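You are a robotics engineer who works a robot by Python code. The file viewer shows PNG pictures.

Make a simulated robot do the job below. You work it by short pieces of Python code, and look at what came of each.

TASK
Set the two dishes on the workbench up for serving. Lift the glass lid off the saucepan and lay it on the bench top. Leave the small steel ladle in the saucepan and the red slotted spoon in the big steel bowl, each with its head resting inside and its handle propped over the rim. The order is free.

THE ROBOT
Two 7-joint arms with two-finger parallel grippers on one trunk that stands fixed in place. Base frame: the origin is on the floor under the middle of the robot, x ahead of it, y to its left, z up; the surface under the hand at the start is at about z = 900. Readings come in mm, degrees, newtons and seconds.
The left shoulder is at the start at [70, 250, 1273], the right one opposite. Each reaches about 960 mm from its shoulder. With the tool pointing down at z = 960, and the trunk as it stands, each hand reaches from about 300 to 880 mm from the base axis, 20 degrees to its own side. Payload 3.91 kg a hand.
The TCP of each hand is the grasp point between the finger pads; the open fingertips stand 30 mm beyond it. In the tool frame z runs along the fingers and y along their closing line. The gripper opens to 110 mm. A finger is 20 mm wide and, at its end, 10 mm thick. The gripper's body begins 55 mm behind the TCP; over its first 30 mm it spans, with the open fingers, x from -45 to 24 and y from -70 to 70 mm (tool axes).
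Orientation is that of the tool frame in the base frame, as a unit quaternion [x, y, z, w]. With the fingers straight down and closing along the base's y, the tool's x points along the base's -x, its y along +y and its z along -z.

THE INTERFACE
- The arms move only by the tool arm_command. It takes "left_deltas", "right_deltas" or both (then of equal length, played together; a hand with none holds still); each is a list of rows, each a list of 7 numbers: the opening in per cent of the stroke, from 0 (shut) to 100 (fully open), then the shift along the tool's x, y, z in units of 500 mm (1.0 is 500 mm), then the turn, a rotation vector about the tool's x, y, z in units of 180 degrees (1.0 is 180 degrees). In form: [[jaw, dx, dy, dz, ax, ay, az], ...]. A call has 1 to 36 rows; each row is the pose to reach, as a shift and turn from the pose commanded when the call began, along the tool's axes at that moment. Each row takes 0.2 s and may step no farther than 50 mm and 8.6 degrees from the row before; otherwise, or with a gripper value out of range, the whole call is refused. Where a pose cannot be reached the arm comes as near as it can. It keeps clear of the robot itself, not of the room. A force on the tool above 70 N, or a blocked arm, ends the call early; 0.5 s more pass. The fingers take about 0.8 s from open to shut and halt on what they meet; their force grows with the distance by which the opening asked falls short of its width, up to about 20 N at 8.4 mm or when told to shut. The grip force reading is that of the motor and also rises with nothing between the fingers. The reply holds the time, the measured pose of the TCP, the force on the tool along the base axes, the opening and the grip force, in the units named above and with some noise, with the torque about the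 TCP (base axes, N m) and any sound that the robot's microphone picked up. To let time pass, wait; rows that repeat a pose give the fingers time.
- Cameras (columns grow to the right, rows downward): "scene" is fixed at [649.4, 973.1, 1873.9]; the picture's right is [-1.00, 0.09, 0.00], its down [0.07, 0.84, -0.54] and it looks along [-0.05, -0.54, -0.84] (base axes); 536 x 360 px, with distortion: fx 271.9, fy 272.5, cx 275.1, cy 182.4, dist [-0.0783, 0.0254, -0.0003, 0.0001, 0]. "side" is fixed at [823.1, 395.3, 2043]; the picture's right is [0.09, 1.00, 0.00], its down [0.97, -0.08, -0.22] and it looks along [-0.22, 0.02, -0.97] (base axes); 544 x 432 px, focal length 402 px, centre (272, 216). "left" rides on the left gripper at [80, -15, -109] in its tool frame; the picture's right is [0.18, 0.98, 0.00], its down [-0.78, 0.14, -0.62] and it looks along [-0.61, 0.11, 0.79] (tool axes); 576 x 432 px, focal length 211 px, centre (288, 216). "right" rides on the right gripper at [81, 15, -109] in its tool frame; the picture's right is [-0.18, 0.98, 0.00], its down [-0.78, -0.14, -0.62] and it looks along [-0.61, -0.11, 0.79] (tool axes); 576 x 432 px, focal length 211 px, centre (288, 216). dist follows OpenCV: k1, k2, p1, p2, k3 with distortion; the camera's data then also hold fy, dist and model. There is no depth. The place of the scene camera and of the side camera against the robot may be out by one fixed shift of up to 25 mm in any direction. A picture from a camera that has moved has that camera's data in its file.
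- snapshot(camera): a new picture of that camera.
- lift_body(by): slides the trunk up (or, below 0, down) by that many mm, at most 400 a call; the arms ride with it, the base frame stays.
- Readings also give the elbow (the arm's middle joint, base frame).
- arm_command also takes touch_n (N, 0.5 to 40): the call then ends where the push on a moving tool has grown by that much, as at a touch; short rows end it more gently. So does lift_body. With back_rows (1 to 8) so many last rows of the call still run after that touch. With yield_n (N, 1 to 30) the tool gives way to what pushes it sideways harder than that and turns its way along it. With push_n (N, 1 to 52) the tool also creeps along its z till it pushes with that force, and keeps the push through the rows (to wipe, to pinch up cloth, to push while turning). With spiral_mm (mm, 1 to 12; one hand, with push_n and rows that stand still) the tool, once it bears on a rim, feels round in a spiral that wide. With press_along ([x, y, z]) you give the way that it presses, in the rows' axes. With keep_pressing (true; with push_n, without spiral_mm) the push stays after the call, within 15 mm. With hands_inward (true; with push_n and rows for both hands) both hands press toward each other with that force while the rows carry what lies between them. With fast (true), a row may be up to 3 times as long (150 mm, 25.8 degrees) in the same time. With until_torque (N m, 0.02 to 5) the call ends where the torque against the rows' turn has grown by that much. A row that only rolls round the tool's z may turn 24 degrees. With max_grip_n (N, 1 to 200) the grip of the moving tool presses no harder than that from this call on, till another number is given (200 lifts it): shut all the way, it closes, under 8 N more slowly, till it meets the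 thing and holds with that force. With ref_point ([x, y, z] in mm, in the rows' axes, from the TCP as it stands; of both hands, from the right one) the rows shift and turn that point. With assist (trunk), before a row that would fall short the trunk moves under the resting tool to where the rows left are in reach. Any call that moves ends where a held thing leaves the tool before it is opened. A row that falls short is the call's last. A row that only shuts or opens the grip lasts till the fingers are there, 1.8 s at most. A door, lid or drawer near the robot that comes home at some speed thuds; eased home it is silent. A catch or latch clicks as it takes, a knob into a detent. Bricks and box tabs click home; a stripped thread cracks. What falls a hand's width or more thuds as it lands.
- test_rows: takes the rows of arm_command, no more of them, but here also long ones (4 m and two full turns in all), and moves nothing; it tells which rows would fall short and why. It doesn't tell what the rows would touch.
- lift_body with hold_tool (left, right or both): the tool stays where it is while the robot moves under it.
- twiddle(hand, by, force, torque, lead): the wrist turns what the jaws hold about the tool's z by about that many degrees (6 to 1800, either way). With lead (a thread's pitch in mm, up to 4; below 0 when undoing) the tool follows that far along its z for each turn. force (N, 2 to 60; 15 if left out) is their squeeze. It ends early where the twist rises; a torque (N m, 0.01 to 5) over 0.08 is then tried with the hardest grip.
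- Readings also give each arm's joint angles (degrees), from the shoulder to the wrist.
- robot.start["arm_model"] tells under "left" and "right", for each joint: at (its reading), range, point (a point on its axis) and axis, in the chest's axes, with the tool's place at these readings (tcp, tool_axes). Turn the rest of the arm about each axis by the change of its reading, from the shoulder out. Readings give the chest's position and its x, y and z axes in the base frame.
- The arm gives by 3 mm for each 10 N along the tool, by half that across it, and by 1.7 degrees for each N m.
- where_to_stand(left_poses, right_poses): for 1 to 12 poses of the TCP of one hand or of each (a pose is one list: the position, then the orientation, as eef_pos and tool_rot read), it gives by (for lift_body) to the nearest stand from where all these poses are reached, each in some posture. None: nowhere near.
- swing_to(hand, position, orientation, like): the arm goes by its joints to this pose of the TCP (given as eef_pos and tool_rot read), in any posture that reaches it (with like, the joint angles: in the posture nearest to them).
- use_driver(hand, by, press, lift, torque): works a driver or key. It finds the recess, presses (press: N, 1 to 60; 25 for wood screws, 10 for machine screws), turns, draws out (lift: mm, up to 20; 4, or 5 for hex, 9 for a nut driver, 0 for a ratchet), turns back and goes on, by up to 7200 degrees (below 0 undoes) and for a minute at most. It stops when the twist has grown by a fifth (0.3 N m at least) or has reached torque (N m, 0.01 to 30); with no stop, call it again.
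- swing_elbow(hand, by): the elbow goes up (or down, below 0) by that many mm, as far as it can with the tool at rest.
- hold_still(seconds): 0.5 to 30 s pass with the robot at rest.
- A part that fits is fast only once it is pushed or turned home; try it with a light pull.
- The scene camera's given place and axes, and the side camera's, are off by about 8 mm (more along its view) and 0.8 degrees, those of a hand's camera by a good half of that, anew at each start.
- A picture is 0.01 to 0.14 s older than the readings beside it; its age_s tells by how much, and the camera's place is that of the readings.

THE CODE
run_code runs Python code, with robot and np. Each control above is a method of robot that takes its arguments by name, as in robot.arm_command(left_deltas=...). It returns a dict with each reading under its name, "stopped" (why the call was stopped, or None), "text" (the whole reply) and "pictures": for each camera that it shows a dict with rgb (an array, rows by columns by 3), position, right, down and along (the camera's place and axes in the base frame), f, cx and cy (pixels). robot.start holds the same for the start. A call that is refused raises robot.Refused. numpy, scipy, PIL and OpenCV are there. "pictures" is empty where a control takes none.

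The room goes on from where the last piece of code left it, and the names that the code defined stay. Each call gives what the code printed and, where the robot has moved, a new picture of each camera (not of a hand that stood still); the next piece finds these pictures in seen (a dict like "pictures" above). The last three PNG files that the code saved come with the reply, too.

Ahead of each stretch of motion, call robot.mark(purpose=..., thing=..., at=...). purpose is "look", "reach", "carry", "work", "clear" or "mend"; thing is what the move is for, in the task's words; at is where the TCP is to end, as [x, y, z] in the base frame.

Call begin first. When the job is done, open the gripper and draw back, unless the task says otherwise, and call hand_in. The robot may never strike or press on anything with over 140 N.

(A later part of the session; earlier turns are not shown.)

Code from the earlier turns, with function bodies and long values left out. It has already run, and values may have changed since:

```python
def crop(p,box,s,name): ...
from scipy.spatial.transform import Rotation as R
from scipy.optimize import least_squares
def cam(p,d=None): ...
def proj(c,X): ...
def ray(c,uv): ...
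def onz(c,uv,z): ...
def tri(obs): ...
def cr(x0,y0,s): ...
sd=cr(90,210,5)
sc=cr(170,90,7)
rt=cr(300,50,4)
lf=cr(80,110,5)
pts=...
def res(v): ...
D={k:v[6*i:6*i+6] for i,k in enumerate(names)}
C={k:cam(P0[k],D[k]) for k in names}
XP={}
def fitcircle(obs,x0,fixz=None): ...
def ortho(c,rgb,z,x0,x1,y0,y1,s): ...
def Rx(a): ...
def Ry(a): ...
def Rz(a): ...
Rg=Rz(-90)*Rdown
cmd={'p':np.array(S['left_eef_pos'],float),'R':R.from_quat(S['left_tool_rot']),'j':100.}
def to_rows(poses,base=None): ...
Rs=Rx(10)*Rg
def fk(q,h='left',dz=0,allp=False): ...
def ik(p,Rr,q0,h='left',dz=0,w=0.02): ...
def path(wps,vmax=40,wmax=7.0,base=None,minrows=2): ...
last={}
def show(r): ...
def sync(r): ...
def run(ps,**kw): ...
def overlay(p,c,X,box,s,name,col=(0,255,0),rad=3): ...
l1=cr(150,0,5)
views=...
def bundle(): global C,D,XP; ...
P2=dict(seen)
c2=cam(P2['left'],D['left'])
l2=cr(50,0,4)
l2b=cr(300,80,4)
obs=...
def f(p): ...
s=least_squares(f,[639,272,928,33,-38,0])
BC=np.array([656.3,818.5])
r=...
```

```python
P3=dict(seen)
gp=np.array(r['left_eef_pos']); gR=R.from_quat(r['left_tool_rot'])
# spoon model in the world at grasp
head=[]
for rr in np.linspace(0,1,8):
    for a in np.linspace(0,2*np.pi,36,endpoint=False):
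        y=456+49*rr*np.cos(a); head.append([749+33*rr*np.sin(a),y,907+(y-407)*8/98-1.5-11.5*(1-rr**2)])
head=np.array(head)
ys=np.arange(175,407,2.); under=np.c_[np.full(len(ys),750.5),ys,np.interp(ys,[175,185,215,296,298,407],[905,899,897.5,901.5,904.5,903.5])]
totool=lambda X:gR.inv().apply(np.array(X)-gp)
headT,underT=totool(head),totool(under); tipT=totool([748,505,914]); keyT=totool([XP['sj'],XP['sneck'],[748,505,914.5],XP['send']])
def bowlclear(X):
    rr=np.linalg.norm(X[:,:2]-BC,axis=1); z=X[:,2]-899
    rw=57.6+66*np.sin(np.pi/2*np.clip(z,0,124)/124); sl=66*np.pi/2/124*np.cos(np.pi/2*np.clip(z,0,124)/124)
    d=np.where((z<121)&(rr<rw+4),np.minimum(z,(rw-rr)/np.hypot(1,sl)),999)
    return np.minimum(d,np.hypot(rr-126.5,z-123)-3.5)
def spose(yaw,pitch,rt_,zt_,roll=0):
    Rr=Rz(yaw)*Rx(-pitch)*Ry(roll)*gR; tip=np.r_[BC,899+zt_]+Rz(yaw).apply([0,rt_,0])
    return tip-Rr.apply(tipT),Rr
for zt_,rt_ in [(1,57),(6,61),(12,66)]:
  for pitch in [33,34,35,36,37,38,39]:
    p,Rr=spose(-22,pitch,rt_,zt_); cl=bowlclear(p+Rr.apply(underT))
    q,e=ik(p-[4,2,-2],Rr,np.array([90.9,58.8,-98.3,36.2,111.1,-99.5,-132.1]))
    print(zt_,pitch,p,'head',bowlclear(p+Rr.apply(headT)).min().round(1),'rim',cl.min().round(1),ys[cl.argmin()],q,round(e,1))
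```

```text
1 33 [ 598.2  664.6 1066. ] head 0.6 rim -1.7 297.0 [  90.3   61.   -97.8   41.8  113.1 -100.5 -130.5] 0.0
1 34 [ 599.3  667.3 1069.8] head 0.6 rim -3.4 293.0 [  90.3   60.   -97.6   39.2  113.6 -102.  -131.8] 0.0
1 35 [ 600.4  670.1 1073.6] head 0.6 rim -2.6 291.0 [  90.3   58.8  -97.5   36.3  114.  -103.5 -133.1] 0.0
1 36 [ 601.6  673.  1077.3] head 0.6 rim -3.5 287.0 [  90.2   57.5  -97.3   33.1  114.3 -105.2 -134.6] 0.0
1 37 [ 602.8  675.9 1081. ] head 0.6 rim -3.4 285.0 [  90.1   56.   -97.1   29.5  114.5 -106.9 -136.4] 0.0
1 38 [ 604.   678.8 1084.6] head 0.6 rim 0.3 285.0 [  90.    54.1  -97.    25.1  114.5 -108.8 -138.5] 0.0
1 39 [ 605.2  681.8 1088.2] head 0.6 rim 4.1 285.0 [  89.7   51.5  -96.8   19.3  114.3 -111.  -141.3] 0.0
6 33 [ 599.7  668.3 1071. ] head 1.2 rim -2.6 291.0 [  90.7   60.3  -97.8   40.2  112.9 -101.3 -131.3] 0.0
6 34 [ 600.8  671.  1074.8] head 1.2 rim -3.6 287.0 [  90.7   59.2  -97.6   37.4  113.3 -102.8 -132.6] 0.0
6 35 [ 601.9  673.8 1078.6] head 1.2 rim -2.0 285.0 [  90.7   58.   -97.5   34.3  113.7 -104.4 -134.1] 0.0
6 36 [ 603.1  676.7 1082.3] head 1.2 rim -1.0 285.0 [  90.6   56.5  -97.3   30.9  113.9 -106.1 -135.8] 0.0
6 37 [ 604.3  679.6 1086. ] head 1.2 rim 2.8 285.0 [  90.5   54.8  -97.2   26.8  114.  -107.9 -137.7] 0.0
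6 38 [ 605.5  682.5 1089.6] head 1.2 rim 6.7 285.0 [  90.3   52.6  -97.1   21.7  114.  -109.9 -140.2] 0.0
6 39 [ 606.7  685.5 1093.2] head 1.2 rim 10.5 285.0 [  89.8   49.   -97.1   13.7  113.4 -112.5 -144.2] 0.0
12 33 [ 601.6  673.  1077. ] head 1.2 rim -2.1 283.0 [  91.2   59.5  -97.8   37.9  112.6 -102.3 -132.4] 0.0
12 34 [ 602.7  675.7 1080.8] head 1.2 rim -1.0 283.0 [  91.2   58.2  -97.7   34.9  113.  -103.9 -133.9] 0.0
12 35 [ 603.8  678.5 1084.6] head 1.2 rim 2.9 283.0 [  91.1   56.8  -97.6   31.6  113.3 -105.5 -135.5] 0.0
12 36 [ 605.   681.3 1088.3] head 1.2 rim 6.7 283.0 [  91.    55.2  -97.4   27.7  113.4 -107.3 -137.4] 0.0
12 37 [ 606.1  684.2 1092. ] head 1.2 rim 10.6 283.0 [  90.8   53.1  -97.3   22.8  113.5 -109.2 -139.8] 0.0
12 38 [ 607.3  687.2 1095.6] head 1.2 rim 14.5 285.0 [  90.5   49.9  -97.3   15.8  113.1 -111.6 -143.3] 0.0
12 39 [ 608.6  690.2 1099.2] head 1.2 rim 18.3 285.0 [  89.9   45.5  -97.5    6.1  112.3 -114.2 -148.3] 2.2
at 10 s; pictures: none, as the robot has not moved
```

```python
pre=spose(-22,30,60,42)
ps=path([([745,255,1005],Rs,0),([690,400,1098],Rz(-6)*Rx(-3)*Rs,0),([612,595,1102],Rz(-17)*Rx(-13)*Rs,0),(pre[0],pre[1],0)],vmax=36,wmax=5)
for p,Rr,j in ps: print(p,p+Rr.apply(tipT),bowlclear(p+Rr.apply(headT)).min().round(),bowlclear(p+Rr.apply(underT)).min().round())
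fin=spose(-22,35,66,8)
t=robot.test_rows(left_deltas=to_rows(ps+[(fin[0],fin[1],0)]))['text']; print(t)
```

```text
[750.7 231.  944.7] [747.4 507.1 927. ] 216.0 310.0
[749.1 239.  971.6] [745.7 515.1 953.9] 198.0 294.0
[ 745.3  253.8 1003.2] [741.9 530.  985.5] 174.0 272.0
[ 738.7  275.3 1030.1] [ 737.2  551.5 1011.6] 149.0 247.0
[ 729.5  300.4 1053. ] [ 732.5  576.3 1032.4] 123.0 221.0
[ 718.8  327.7 1072.3] [ 727.6  603.3 1049. ] 99.0 194.0
[ 707.   357.1 1087.4] [ 722.6  632.1 1060.8] 76.0 166.0
[ 694.5  388.5 1096.8] [ 717.3  662.6 1066.2] 55.0 137.0
[ 681.6  421.1 1098.8] [ 711.7  694.  1063.7] 37.0 106.0
[ 668.   453.6 1099.8] [ 705.8  724.7 1059.5] 24.0 75.0
[ 654.3  485.9 1100.6] [ 700.   754.9 1054.3] 18.0 47.0
[ 640.6  518.3 1101.3] [ 694.6  784.4 1047.8] 21.0 26.0
[ 627.4  550.9 1101.7] [ 689.8  813.2 1039.5] 30.0 23.0
[ 615.4  583.9 1102. ] [ 686.6  840.8 1027.9] 52.0 23.0
[ 606.6  614.4 1101.4] [ 685.6  862.8 1008.5] 67.0 22.0
[ 601.2  634.  1099.7] [683.4 872.5 985.9] 52.0 18.0
[ 597.9  648.3 1097.5] [681.  875.7 963.3] 37.0 14.0
[ 596.6  656.2 1095.9] [679.4 875.1 948.3] 29.0 11.0
[ 596.2  659.6 1095.2] [678.8 874.1 941. ] 25.0 10.0
every row is in reach
at 10 s; pictures: scene, side
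```

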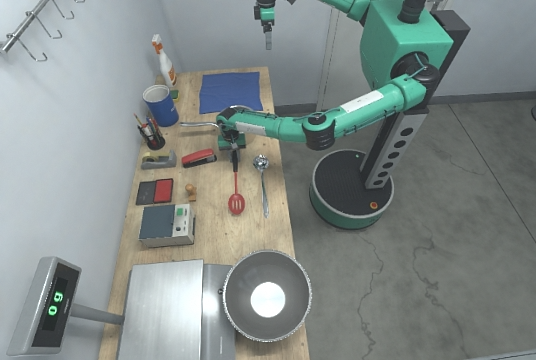

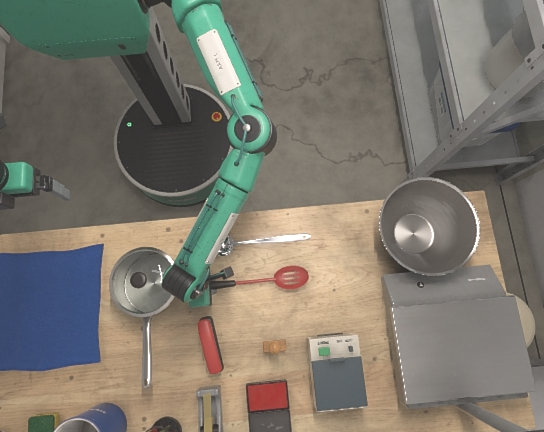

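```python
robot.mark(purpose='carry',thing='red slotted spoon',at=np.round(fin[0]).tolist())
r=run(path([([748,240,975],Rs,0),([728,303,1058],Rz(-2)*Rs,0)],vmax=36,wmax=5))
def now(r=None):
    r=r or last; return np.array(r['left_eef_pos']),R.from_quat(r['left_tool_rot'])
pl=robot.snapshot(camera='left')['pictures']['left']; psc=robot.snapshot(camera='scene')['pictures']['scene']
p,Rr=now()
overlay(pl,cam(pl,D['left']),p+Rr.apply(keyT),(200,0,400,280),3,'a.png')
overlay(psc,C['scene'],p+Rr.apply(np.r_[keyT,headT[-36::3]]),(180,90,320,230),6,'b.png')
```

```text
stopped: stopped in row 7 (left hand): the held thing left the tool; the commanded pose is now the measured one t 11.3
  left_eef_pos [728.7, 302.8, 1057.7]
  left_tool_rot [0.715, 0.694, 0.064, -0.059]
  left_wrist_force [-0.6, 0.0, -0.3]
  left_moment [-0.04, 0.01, -0.03]
  left_grip_width 0.0
  left_finger_force 12.8
  left_joint angles [93.3, 34.9, -100.0, 70.4, 86.7, -88.5, -56.1]
  left_elbow [407.8, 461.1, 1287.0]
  right_eef_pos [576.1, -45.4, 1314.0]
  > left joints allow a turn about the tool's z of: [110.0, -230.0]
  > stopped in row 7 (left hand): the held thing left the tool; the commanded pose is now the measured one
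  err [0. 0. 0.] [0. 0. 0.]
at 12 s; pictures: scene, left, side, a.png, b.png
```

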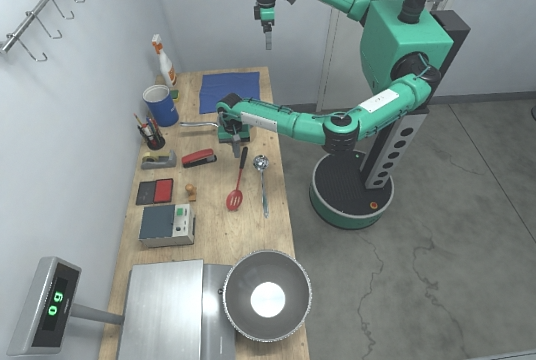

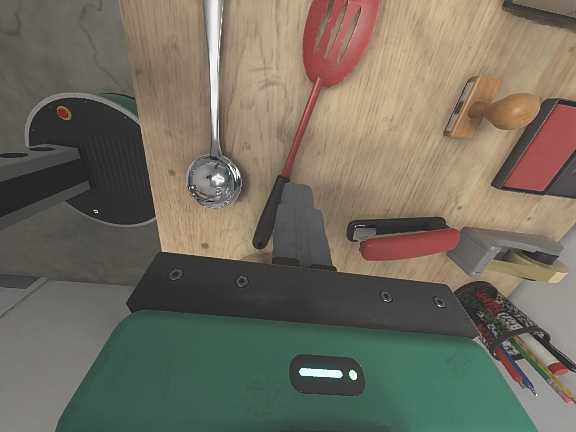

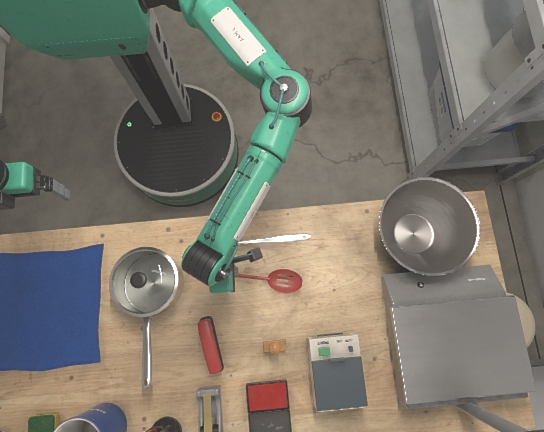

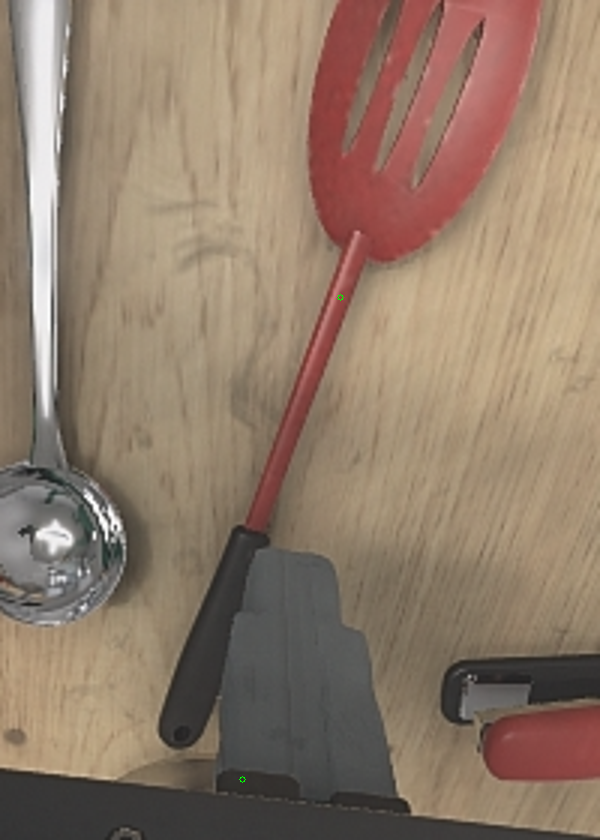

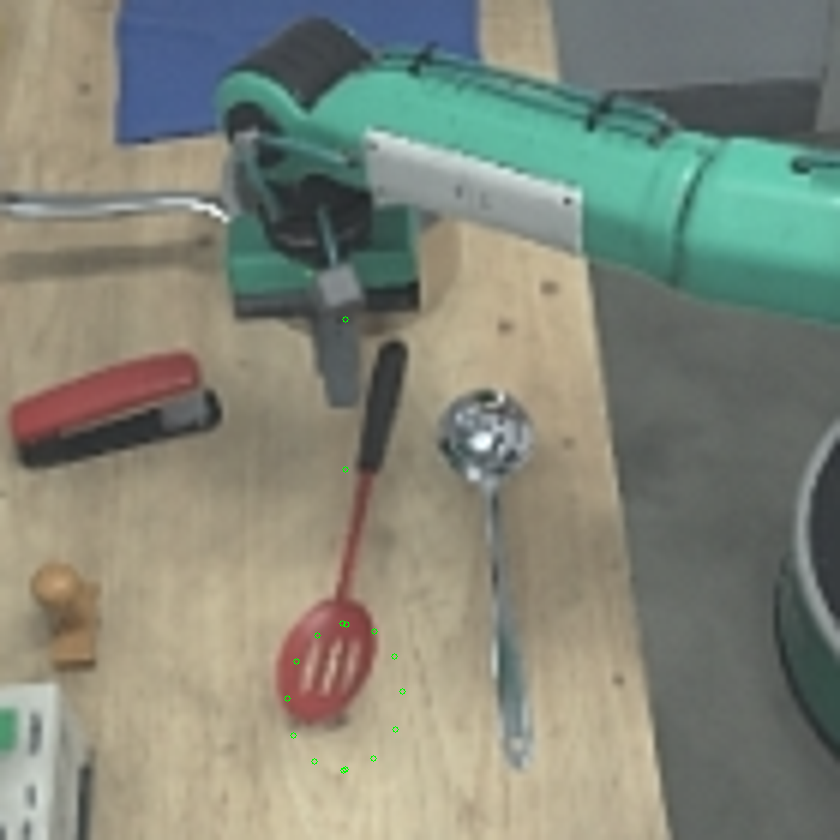

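```python
P4=dict(seen); c4=cam(P4['left'],D['left'])
overlay(P4['left'],c4,list(XP.values()),(150,0,410,270),4,'a.png')
overlay(P3['left'],cam(P3['left'],D['left']),[],(230,60,380,280),5,'b.png')
overlay(P4['side'],C['side'],[XP['lh'],XP['knob']],(100,220,330,330),5,'c.png')
```

```text
at 12 s; pictures: a.png, b.png, c.png
```

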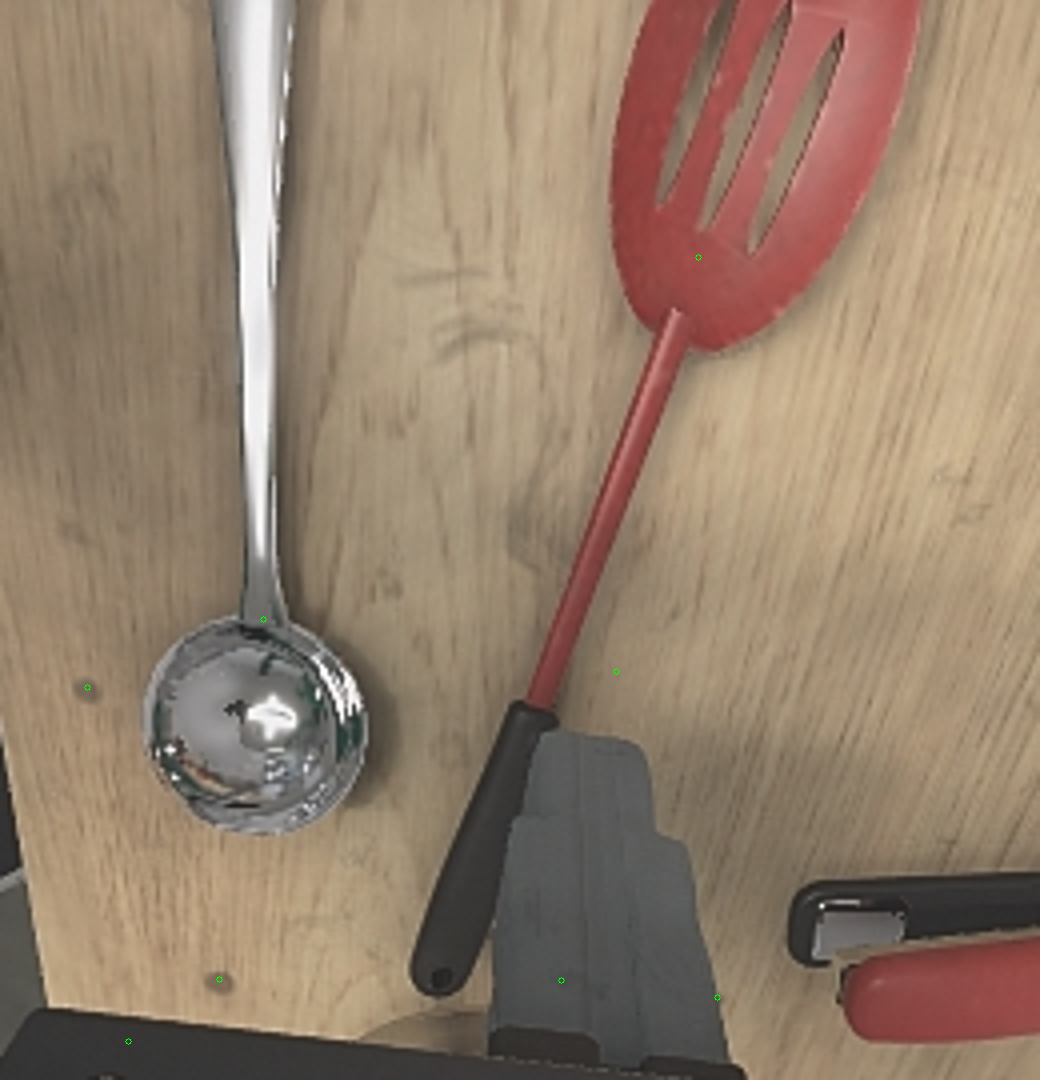

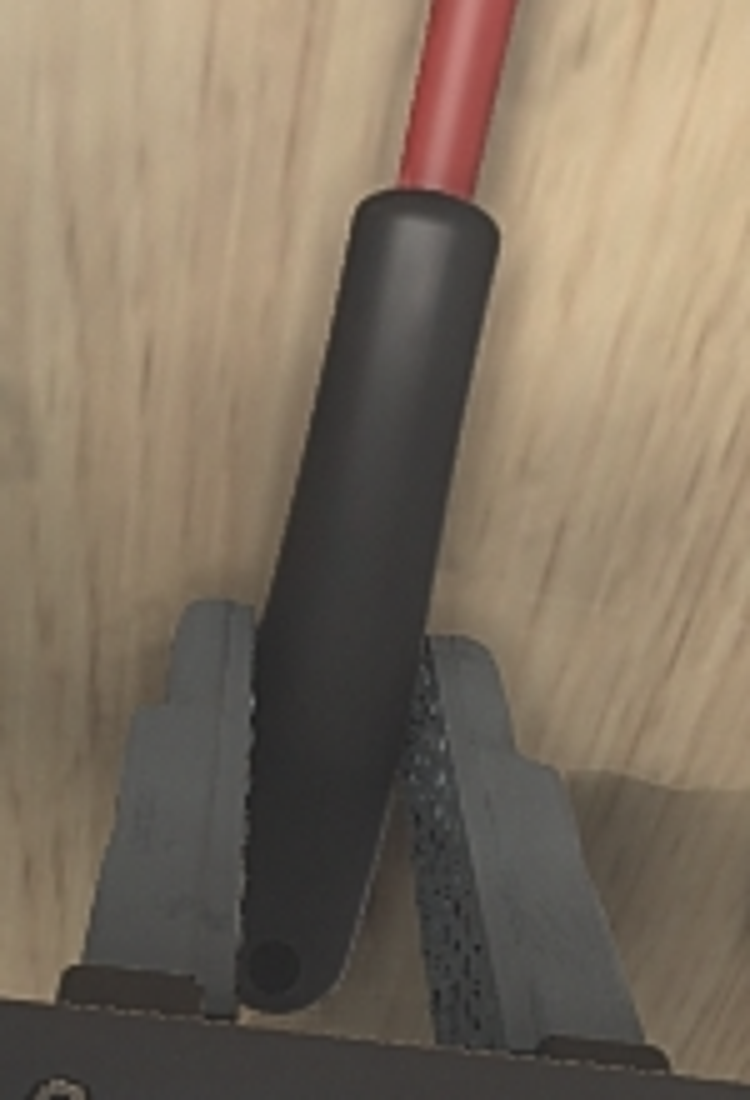

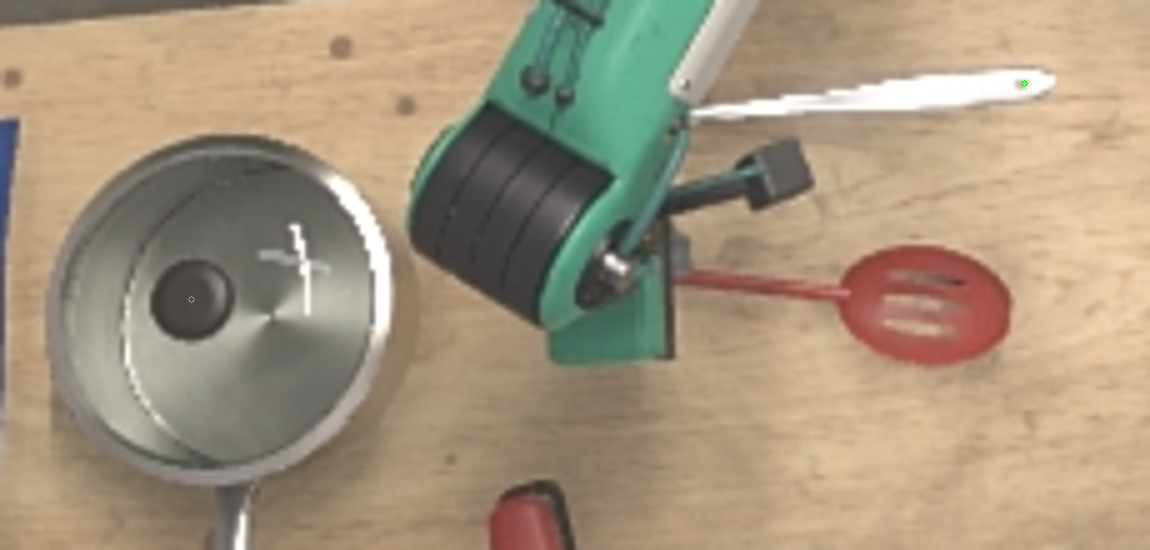

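```python
l4=cr(150,0,4)
views['l4']=('left',P4['left']); pts['K3']['l4']=l4(87,690); pts['K2']['l4']=l4(219,982); pts['lneck']['l4']=l4(263,622)
views['l3']=('left',P3['left']); pts['K2']['l3']=np.array([128.3,255.8]); pts['K1']['l3']=np.array([93,282.])
import io,contextlib
b=io.StringIO()
with contextlib.redirect_stdout(b): bundle()
print(b.getvalue()[:80]); print('\n'.join(b.getvalue().split('\n')[1:6]))
def centre(k,kind,z,x0,y,hw=14,dy=8):
    im=ortho(C[k],views[k][1]['rgb'],z,x0-hw,x0+hw,y-dy,y+dy,2).astype(float); xs=np.arange(x0-hw,x0+hw,.5)
    f={'red':im[...,0]-im[...,1],'black':-im.sum(2),'steel':im[...,2]-im[...,0]}[kind].mean(1)
    f=f-np.linspace(f[:5].mean(),f[-5:].mean(),len(f)); w=np.clip(f-0.25*f.max(),0,None)
    return (w*xs).sum()/w.sum(), (f>f.max()/2).sum()/2
def height(kind,z,x0,y,ks,hw=14):
    A=[];B=[];Wd=[]
    for k in ks:
        xc,w=centre(k,kind,z,x0,y,hw); cp=C[k]['pos']; A.append([1,(xc-cp[0])/(cp[2]-z)]); B.append(xc); Wd.append(w)
    s=np.linalg.lstsq(np.array(A),np.array(B),rcond=None)[0]
    print(kind,y,'x %.1f z %.1f'%(s[0],z+s[1]),np.array(A)@s-B,np.array(Wd))
for y in (315,335,355,380): height('red',908,750.5,y,['left','right','side','scene','l1'])
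for y in (265,285): height('black',908,750.5,y,['left','right','side','scene','l1','l2'],20)
for y in (325,345,365,385,410,435): height('steel',905,638.5,y,['left','right','side','scene','l4'],18)
for uv,z in [(l4(538,712),908),(l4(668,338),907),(l4(432,996),908)]: print(onz(C['l4'],uv,z))
print(onz(C['side'],cr(100,220,5)(1011,315),914))
```

```text
28.897856411104428 [897.4  -0.7   0.5] {'side': [1.14, 3.05, 0.59, 0.1, 0.09, -0
sd z 1.3149688711622238
K1 [579.9 112.4 897.4] 0.3
K2 [617.7 149.5 897.3] 0.3
K3 [579.3 264.4 897.5] 0.2
K4 [580.6 -77.2 897.4] 0.1
red 315 x 750.0 z 909.0 [ 0.3 -0.5 -0.2  0.5 -0. ] [11.5  9.5  9.5 12.   8.5]
red 335 x 750.2 z 908.6 [ 0.3 -0.6 -0.3  0.5  0. ] [12.   9.5  9.5 12.   9. ]
red 355 x 750.1 z 909.2 [ 0.3 -0.6 -0.1  0.1  0.2] [11.5  9.5  9.5 12.   8.5]
red 380 x 750.0 z 909.6 [ 0.5 -0.7  0.2 -0.1  0.1] [12.   9.5  9.  12.   8.5]
black 265 x 750.7 z 906.5 [ 0.4 -0.6 -0.1  0.2  0.3 -0.1] [23.  21.5 19.5 20.  20.  20.5]
black 285 x 750.6 z 907.1 [ 0.3 -0.5 -0.1  0.5  0.1 -0.3] [21.5 19.5 17.5 18.  18.  18.5]
steel 325 x 639.7 z 908.6 [ 0.2 -0.7  0.4  0.7 -0.6] [12.5 10.5 10.  13.5 11.5]
steel 345 x 639.3 z 909.0 [ 0.2 -0.6  0.1  0.4 -0.2] [12.5 10.5 10.5 14.  11. ]
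steel 365 x 638.8 z 908.6 [ 0.5 -0.9 -0.1  0.4  0.1] [12.5 10.  12.  13.5 11. ]
steel 385 x 638.6 z 906.9 [ 0.6 -1.   0.1  0.2  0.1] [13.  11.  12.  14.  11.5]
steel 410 x 638.6 z 905.9 [ 0.5 -0.8  0.5  0.  -0.2] [16. 14. 15. 16. 16.]
steel 435 x 638.3 z 904.2 [ 0.6 -0.9  0.5 -0.2 -0. ] [20.  18.5 18.5 19.5 18.5]
[727.1 281.  908. ]
[747.2 389.2 907. ]
[702.3 161.4 908. ]
[767.8 482.6 914. ]
at 12 s; pictures: none, as the robot has not moved
```

```python
Rs2=Rz(-11)*Rx(20)*Rg; G=np.array([730.6,299.7,909]); up=-Rs2.apply([0,0,1]); tg=G+22*up
robot.mark(purpose='mend',thing='red slotted spoon',at=np.round(tg).tolist())
ps=path([(tg+[0,0,50],Rs2,28),(tg+[0,0,8],Rs2,28)],vmax=34,wmax=5)
print(tg,robot.test_rows(left_deltas=to_rows(ps))['text'])
r=run(ps)
```

```text
[729.2 292.3 929.7] every row is in reach
stopped: None t 13.4
  left_eef_pos [729.6, 290.5, 936.5]
  left_tool_rot [0.758, 0.629, 0.133, -0.112]
  left_wrist_force [0.1, -1.0, -0.4]
  left_moment [-0.01, -0.01, 0.02]
  left_grip_width 29.1
  left_finger_force 0.1
  left_joint angles [85.2, 29.5, -106.3, 68.1, 75.2, -81.1, -57.6]
  left_elbow [425.9, 429.0, 1238.5]
  right_eef_pos [576.3, -45.8, 1313.8]
  > left joints allow a turn about the tool's z of: [110.0, -290.0]
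  err [ 0.4 -1.8 -1.2] [0.  0.1 0.4]
at 13 s; pictures: scene, left, side
```

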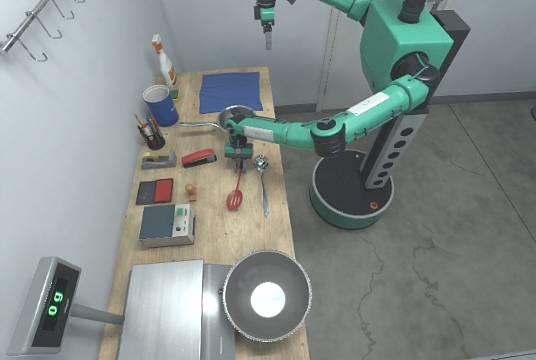

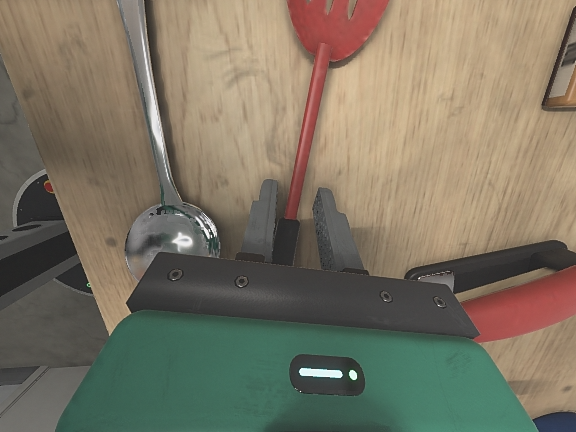

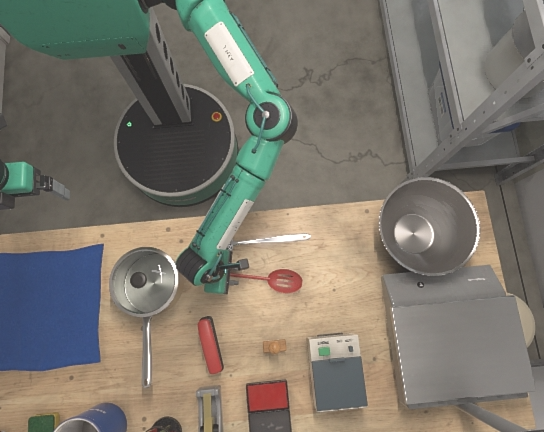

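```python
P5=dict(seen); c5=cam(P5['left'],D['left']); p,Rr=now()
def redx(rgb,row,x0,x1):
    im=rgb[row-2:row+3,x0:x1].astype(float); f=((im[...,0]-im[...,1])/(im.sum(2)+1)).mean(0); w=(f>0.17)*1.
    return np.array([(w*(np.arange(x0,x1)+.5)).sum()/w.sum(),row+.5])
for row in (80,140,205):
    uv=redx(P5['left']['rgb'],row,275,345); X=onz(c5,uv,909); print(uv,X,Rr.inv().apply(X-p))
p0=cmd['p'].copy()
r=run([(p0+[0,0,-d],Rs2,28) for d in (2,3.7,5,6.2,7.2)],touch_n=3)
if r['stopped'] is None: r=run([(cmd['p'],cmd['R'],0)])
```

```text
[318.   80.5] [744.2 377.  909. ] [73.  -1.5 55.9]
[306.  140.5] [736.9 340.8 909. ] [38.3 -2.  43.2]
[292.5 205.5] [727.1 294.1 909. ] [-6.6 -3.1 26.9]
stopped: stopped in row 5 (left hand): the force on the tool changed by as much as was asked; the commanded pose now lies on the row's line, as far along as the tool got t 15.2
  left_eef_pos [729.3, 291.5, 930.5]
  left_tool_rot [0.758, 0.629, 0.133, -0.112]
  left_wrist_force [-0.9, -0.1, 1.4]
  left_moment [0.01, 0.0, -0.01]
  left_grip_width 31.8
  left_finger_force 0.1
  left_joint angles [84.6, 29.3, -106.2, 67.5, 74.9, -80.7, -57.8]
  left_elbow [427.3, 427.0, 1235.3]
  right_eef_pos [576.4, -45.9, 1313.7]
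  > left joints allow a turn about the tool's z of: [110.0, -240.0]
  > stopped in row 5 (left hand): the force on the tool changed by as much as was asked; the commanded pose now lies on the row's line, as far along as the tool got
  err [0. 0. 0.] [0. 0. 0.]
at 15 s; pictures: scene, left, side
```

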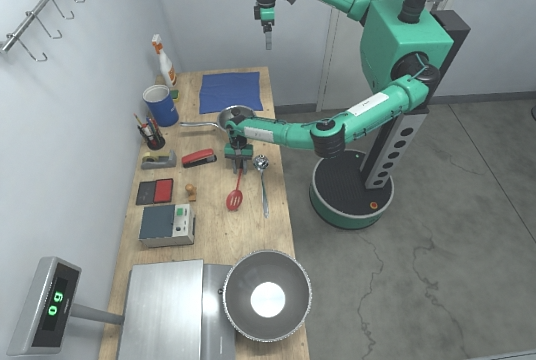

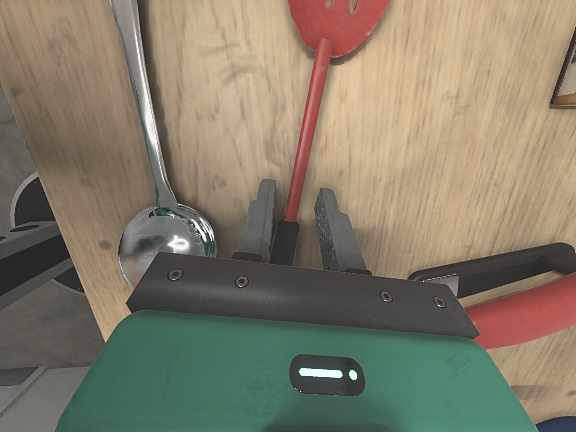

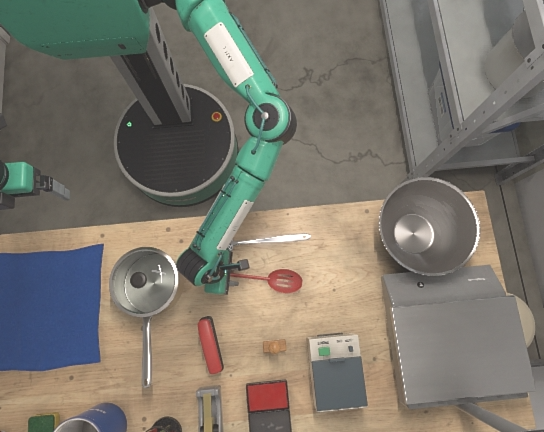

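```python
r=run([(cmd['p']+[0,0,0.4]+cmd['R'].apply([0,-1.5,0]),cmd['R'],0)])
```

```text
stopped: None t 15.8
  left_eef_pos [728.2, 293.7, 932.6]
  left_tool_rot [0.759, 0.628, 0.132, -0.11]
  left_wrist_force [-0.7, -0.5, 0.8]
  left_moment [-0.03, -0.02, 0.01]
  left_grip_width 8.2
  left_finger_force 20.1
  left_joint angles [84.7, 29.6, -106.2, 68.1, 74.9, -80.8, -57.6]
  left_elbow [427.8, 433.1, 1235.6]
  right_eef_pos [576.4, -45.6, 1313.8]
  > left joints allow a turn about the tool's z of: [110.0, -290.0]
  err [0.4 1.9 1.7] [-0.2 -0.  -0.2]
at 16 s; pictures: scene, left, side
```

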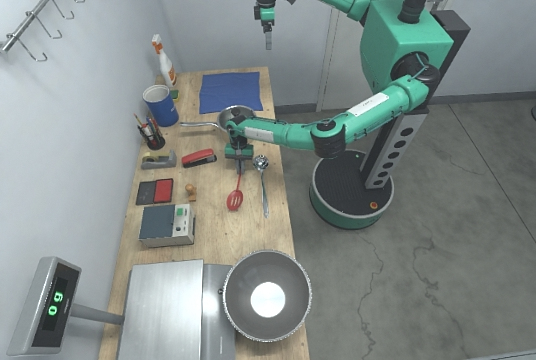

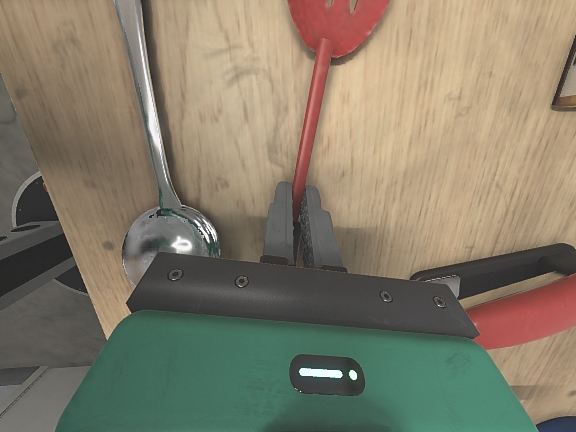

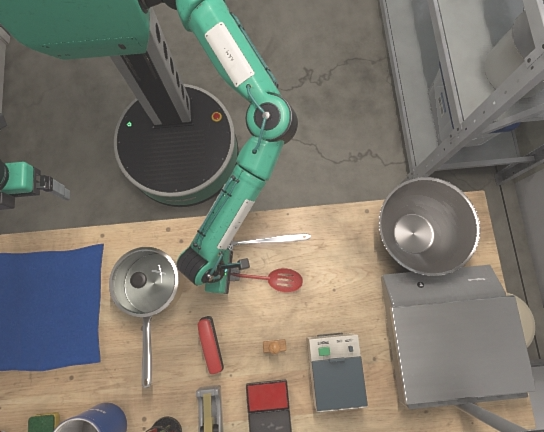

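```python
P6=dict(seen); gp,gR=now(); c6=cam(P6['left'],D['left'])
Xa=onz(c6,redx(P6['left']['rgb'],80,275,345),910.3); Xb=onz(c6,redx(P6['left']['rgb'],175,275,345),910.3)
a=(Xa-Xb)/np.linalg.norm(Xa-Xb); yaw0=-np.degrees(np.arctan2(a[0],a[1])); print(Xa,Xb,yaw0)
J=Xb+a*((np.array([727.1,281,910.3])-Xb)@a)
mv=lambda X:Rz(yaw0).apply(np.array(X)-[750.2,297.3,909])+J
headT,underT=totool(mv(head+[1.2,0,0])),totool(mv(under+[0,0,0])); tipT=totool(mv([750.2,504,914])); keyT=totool(mv([[750.2,297.3,909],[750.2,350,909],[750.2,407.3,909],[750.2,504,914.5],[750.2,175,906]]))
robot.mark(purpose='carry',thing='red slotted spoon',at=[650,735,1040])
r=run([(cmd['p']+[0,d*0.2,d],cmd['R'],0) for d in (5,15,28,35)])
def look():
    out={}
    for k in ('left','scene','side'): out[k]=robot.snapshot(camera=k)['pictures'][k]
    return out
L=look(); p,Rr=now()
overlay(L['left'],cam(L['left'],D['left']),p+Rr.apply(keyT),(230,0,410,280),3,'a.png')
overlay(P6['left'],c6,gp+gR.apply(keyT),(230,0,410,280),3,'b.png')
```

```text
[744.6 374.9 910.3] [733.7 317.8 910.3] -10.80816977116546
stopped: None t 17.0
  left_eef_pos [727.2, 299.1, 967.9]
  left_tool_rot [0.758, 0.629, 0.132, -0.11]
  left_wrist_force [0.2, -0.6, -1.6]
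  left_moment [-0.03, 0.01, 0.02]
  left_grip_width 8.2
  left_finger_force 20.1
  left_joint angles [87.2, 31.3, -104.9, 70.2, 75.6, -83.7, -58.5]
  left_elbow [423.2, 438.6, 1252.8]
  right_eef_pos [576.3, -45.7, 1313.8]
  > left joints allow a turn about the tool's z of: [110.0, -240.0]
  err [-0.6  0.3  2. ] [-0.2 -0.1 -0. ]
at 17 s; pictures: scene, left, side, a.png, b.png
```

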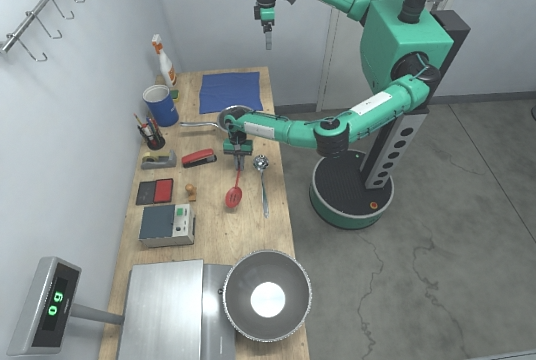

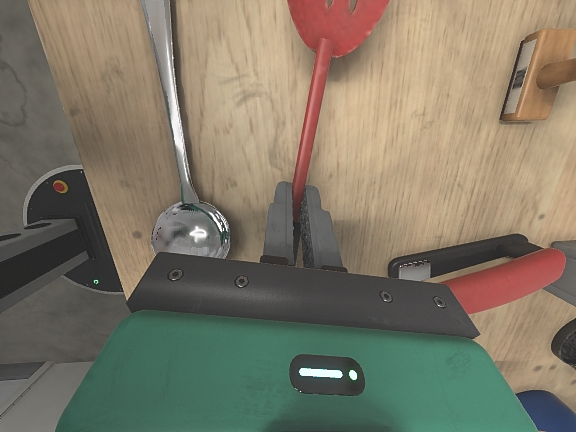

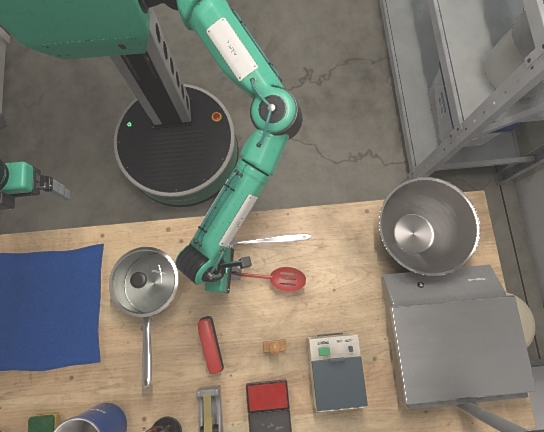

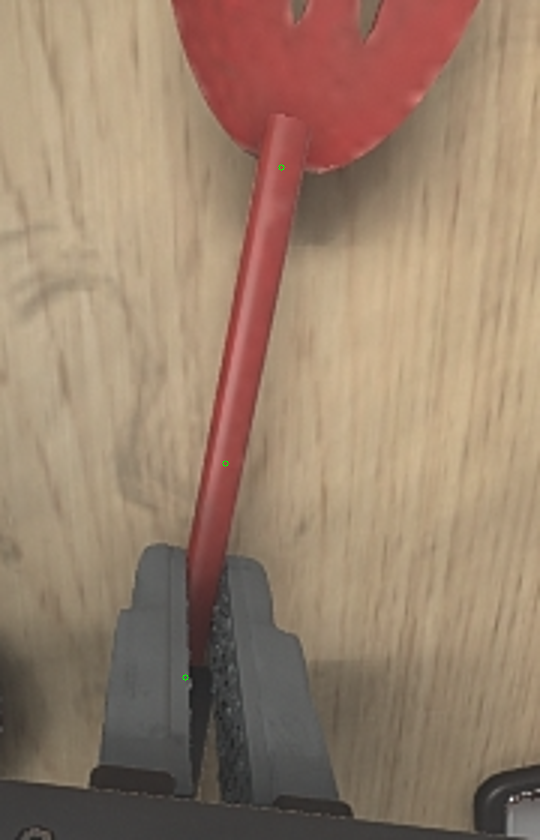

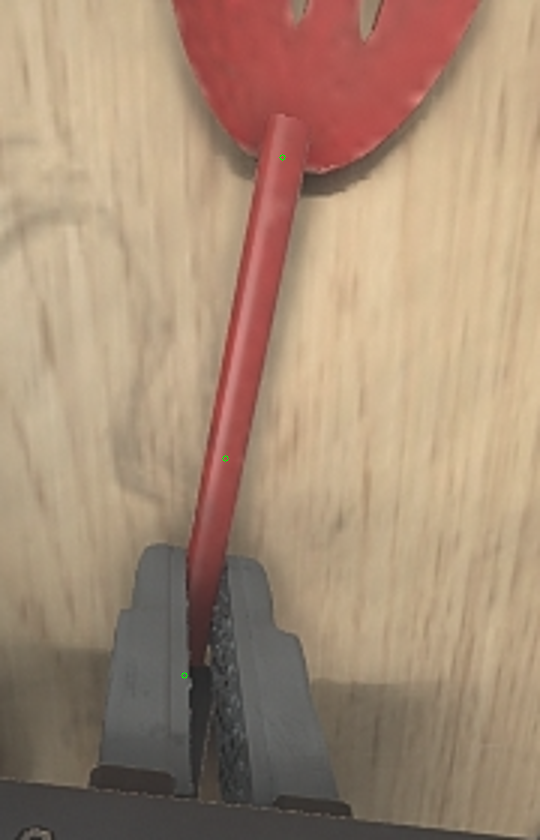

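```python
ZB=900.3
def bowlclear(X):
    rr=np.linalg.norm(X[:,:2]-BC,axis=1); z=X[:,2]-ZB
    rw=57.6+66*np.sin(np.pi/2*np.clip(z,0,124)/124); sl=66*np.pi/2/124*np.cos(np.pi/2*np.clip(z,0,124)/124)
    d=np.where((z<121)&(rr<rw+8),np.minimum(z,(rw-rr)/np.hypot(1,sl)),999)
    return np.minimum(d,np.hypot(rr-126.5,z-123)-3.5)
def srot(yaw,pitch,roll): return Rz(yaw)*Rx(-pitch)*Ry(-roll)*Rz(-yaw0)*gR
def spose(yaw,pitch,rt_,zt_,roll=0):
    Rr=srot(yaw,pitch,roll); tip=np.r_[BC,ZB+zt_]+Rz(yaw).apply([0,rt_,0])
    return tip-Rr.apply(tipT),Rr
def fingers(w): return np.array([[x,s*(w/2+t),z] for x in(-10,10) for s in(-1,1) for t,z in[(0,30),(10,30),(16,10),(22,-30)]])
for yaw in (-30,-20,-11,0,10):
  for roll in (8,12,15,18):
    p,Rr=spose(yaw,35.5,64,8,roll); cl=bowlclear(p+Rr.apply(underT))
    q,e=ik(p-[4,2,-2],Rr,np.array([90.9,58.8,-98.3,36.2,111.1,-99.5,-132.1]))
    print(yaw,roll,p,'head',bowlclear(p+Rr.apply(headT)).min().round(1),'rim',cl.min().round(1),ys[cl.argmin()],'fing',bowlclear(p+Rr.apply(fingers(28))).min().round(1),q,round(e,1))
```

```text
-30 8 [ 611.4  747.3 1034.8] head -0.8 rim 0.6 281.0 fing 15.6 [  84.7   48.3  -96.9    6.1  112.2  -97.4 -158.3] 2.7
-30 12 [ 610.3  747.8 1034.6] head -0.8 rim 0.8 281.0 fing 14.7 [  84.6   52.1  -95.1   12.1  114.3  -95.2 -154.6] 0.1
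-30 15 [ 609.5  748.1 1034.4] head -0.8 rim 0.9 281.0 fing 14.1 [  84.4   55.8  -93.9   18.4  115.8  -92.7 -151.1] 0.0
-30 18 [ 608.7  748.4 1034.1] head -0.8 rim 1.1 281.0 fing 13.5 [  83.9   58.5  -92.9   22.6  117.6  -90.5 -148.7] 0.0
-20 8 [ 624.5  740.6 1034.8] head -0.8 rim 0.6 281.0 fing 15.6 [  84.7   47.9  -95.9    6.5  113.4  -95.3 -147.8] 0.7
-20 12 [ 623.3  740.9 1034.6] head -0.8 rim 0.8 281.0 fing 14.7 [  85.    55.3  -94.7   20.1  115.2  -90.5 -140.6] 0.0
-20 15 [ 622.5  741.  1034.4] head -0.8 rim 0.9 281.0 fing 14.1 [  84.7   58.5  -93.8   25.4  116.6  -87.6 -137.8] 0.0
-20 18 [ 621.6  741.2 1034.1] head -0.8 rim 1.1 281.0 fing 13.5 [  84.3   61.1  -93.1   29.5  118.1  -84.8 -135.6] 0.0
-11 8 [ 637.1  736.6 1034.8] head -0.8 rim 0.6 281.0 fing 15.6 [  84.9   49.   -95.4    9.7  114.2  -92.3 -137.1] 0.1
-11 12 [ 635.9  736.7 1034.6] head -0.8 rim 0.8 281.0 fing 14.7 [  85.2   56.3  -94.6   23.4  115.6  -86.8 -130. ] 0.0
-11 15 [ 635.   736.7 1034.4] head -0.8 rim 0.9 281.0 fing 14.1 [  84.9   59.5  -94.1   28.9  116.7  -83.4 -127.1] 0.0
-11 18 [ 634.1  736.7 1034.1] head -0.8 rim 1.1 281.0 fing 13.5 [  84.6   62.2  -93.6   33.4  117.9  -80.1 -124.8] 0.0
0 8 [ 653.   734.4 1034.8] head -0.8 rim 0.6 281.0 fing 15.6 [  84.8   48.1  -94.9    9.2  114.8  -89.2 -126.2] 0.1
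0 12 [ 651.9  734.3 1034.6] head -0.8 rim 0.8 281.0 fing 14.7 [  85.3   56.3  -94.8   25.1  115.7  -82.6 -118.1] 0.0
0 15 [ 651.   734.1 1034.4] head -0.8 rim 0.9 281.0 fing 14.1 [  85.3   59.7  -94.5   31.2  116.3  -78.7 -114.9] 0.0
0 18 [ 650.1  733.9 1034.1] head -0.8 rim 1.1 281.0 fing 13.5 [  85.1   62.5  -94.4   36.1  116.9  -74.9 -112.3] 0.0
10 8 [ 667.7  735.1 1034.8] head -0.8 rim 0.6 281.0 fing 15.6 [  84.7   46.1  -94.6    6.2  115.1  -86.7 -117.5] 1.0
10 12 [ 666.6  734.8 1034.6] head -0.8 rim 0.8 281.0 fing 14.7 [  85.5   55.5  -95.1   24.9  115.4  -79.2 -108. ] 0.0
10 15 [ 665.7  734.5 1034.4] head -0.8 rim 0.9 281.0 fing 14.1 [  85.6   59.1  -95.2   31.7  115.4  -74.9 -104.2] 0.0
10 18 [ 664.9  734.2 1034.1] head -0.8 rim 1.1 281.0 fing 13.5 [  85.6   62.   -95.3   37.1  115.3  -70.8 -101.2] 0.0
at 17 s; pictures: none, as the robot has not moved
```

```python
pre=spose(0,31,56,40,14); fin=spose(0,35.3,65,7,14)
ps=path([([718,335,1025],srot(-10,0,1),0),([692,480,1092],srot(-6,2,6),0),([660,660,1082],srot(-1,12,12),0),(pre[0],pre[1],0)],vmax=32,wmax=4.5)
m=[(bowlclear(p+Rr.apply(headT)).min().round(),bowlclear(p+Rr.apply(underT)).min().round(),bowlclear(p+Rr.apply(fingers(8))).min().round()) for p,Rr,j in ps]; print(np.array(m).T)
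t=robot.test_rows(left_deltas=to_rows(ps+[(fin[0],fin[1],0)]))['text']; print(t)
if t.startswith('every') and np.min(m)>8:
    robot.mark(purpose='carry',thing='red slotted spoon',at=np.round(fin[0]).tolist())
    r=run(ps)
    L=look(); p,Rr=now()
    circ=lambda c,rad,z,n=24:[[c[0]+rad*np.cos(a),c[1]+rad*np.sin(a),z] for a in np.linspace(0,2*np.pi,n,endpoint=False)]
    X=list(p+Rr.apply(np.r_[keyT,headT[-36::3]]))+circ(BC,57.6,ZB)+circ(BC,130.5,ZB+124)
    overlay(L['left'],cam(L['left'],D['left']),X,(0,0,576,300),2,'a.png')
    overlay(L['scene'],C['scene'],X,(190,200,350,360),6,'b.png')
    overlay(L['side'],C['side'],X,(320,160,500,300),6,'c.png')
```

```text
[[217. 201. 178. 153. 128. 104.  80.  58.  40.  27.  19.  18.  25.  42.
   64.  66.  50.  36.  29.  26.]
 [310. 294. 272. 247. 222. 196. 169. 141. 112.  83.  55.  31.  21.  21.
   20.  18.  15.  13.  11.  10.]
 [373. 359. 338. 314. 289. 263. 237. 209. 180. 151. 122.  94.  67.  41.
   23.  16.   9.   4.   4.   4.]]
every row is in reach
at 17 s; pictures: scene, side
```

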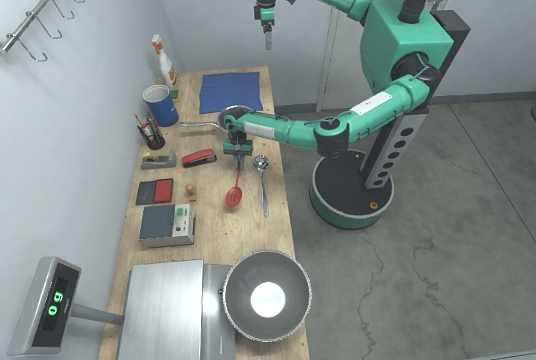

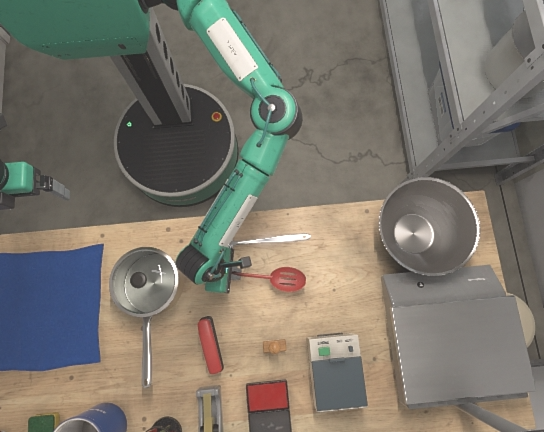

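```python
pre=spose(0,31,67,40,14)
ps=path([([718,335,1025],srot(-10,0,1),0),([692,480,1095],srot(-6,2,6),0),([660,665,1088],srot(-1,12,12),0),(pre[0],pre[1],0)],vmax=32,wmax=4.5)
m=[(bowlclear(p+Rr.apply(headT)).min().round(),bowlclear(p+Rr.apply(underT)).min().round(),bowlclear(p+Rr.apply(fingers(8))).min().round()) for p,Rr,j in ps]; print(np.array(m).T)
t=robot.test_rows(left_deltas=to_rows(ps+[(fin[0],fin[1],0)]))['text']; print(t)
circ=lambda c,rad,z,n=24:[[c[0]+rad*np.cos(a),c[1]+rad*np.sin(a),z] for a in np.linspace(0,2*np.pi,n,endpoint=False)]
def bowlview():
    global L
    L=look(); p,Rr=now()
    X=list(p+Rr.apply(np.r_[keyT,headT[-36::3]]))+circ(BC,57.6,ZB)+circ(BC,130.5,ZB+124)
    overlay(L['left'],cam(L['left'],D['left']),X,(0,0,576,300),2,'a.png')
    overlay(L['scene'],C['scene'],X,(190,200,350,360),6,'b.png')
    overlay(L['side'],C['side'],X,(320,160,500,300),6,'c.png')
if t.startswith('every') and np.min(m)>8:
    robot.mark(purpose='carry',thing='red slotted spoon',at=np.round(fin[0]).tolist())
    r=run(ps); bowlview()
```

```text
[[217. 200. 178. 153. 128. 104.  81.  60.  42.  29.  22.  23.  30.  48.
   70.  61.  45.  30.  21.  17.]
 [309. 294. 272. 247. 221. 195. 169. 141. 112.  83.  55.  33.  27.  27.
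   27.  25.  22.  17.  14.  13.]
 [373. 358. 338. 313. 289. 263. 237. 209. 180. 150. 122.  94.  67.  43.
   28.  20.  14.  12.  14.  15.]]
every row is in reach
stopped: None t 22.1
  left_eef_pos [655.3, 727.5, 1055.7]
  left_tool_rot [0.664, 0.733, 0.008, 0.146]
  left_wrist_force [0.1, 0.1, -1.3]
  left_moment [0.01, 0.01, 0.03]
  left_grip_width 8.2
  left_finger_force 19.9
  left_joint angles [87.1, 61.9, -91.6, 38.5, 107.4, -78.5, -109.9]
  left_elbow [276.3, 594.2, 1264.4]
  right_eef_pos [575.4, -44.9, 1314.2]
  > left joints allow a turn about the tool's z of: [60.0, -280.0]
  err [ 4.  -0.2  1.3] [-0.   0.  -0.4]
at 22 s; pictures: scene, left, side, a.png, b.png, c.png
```

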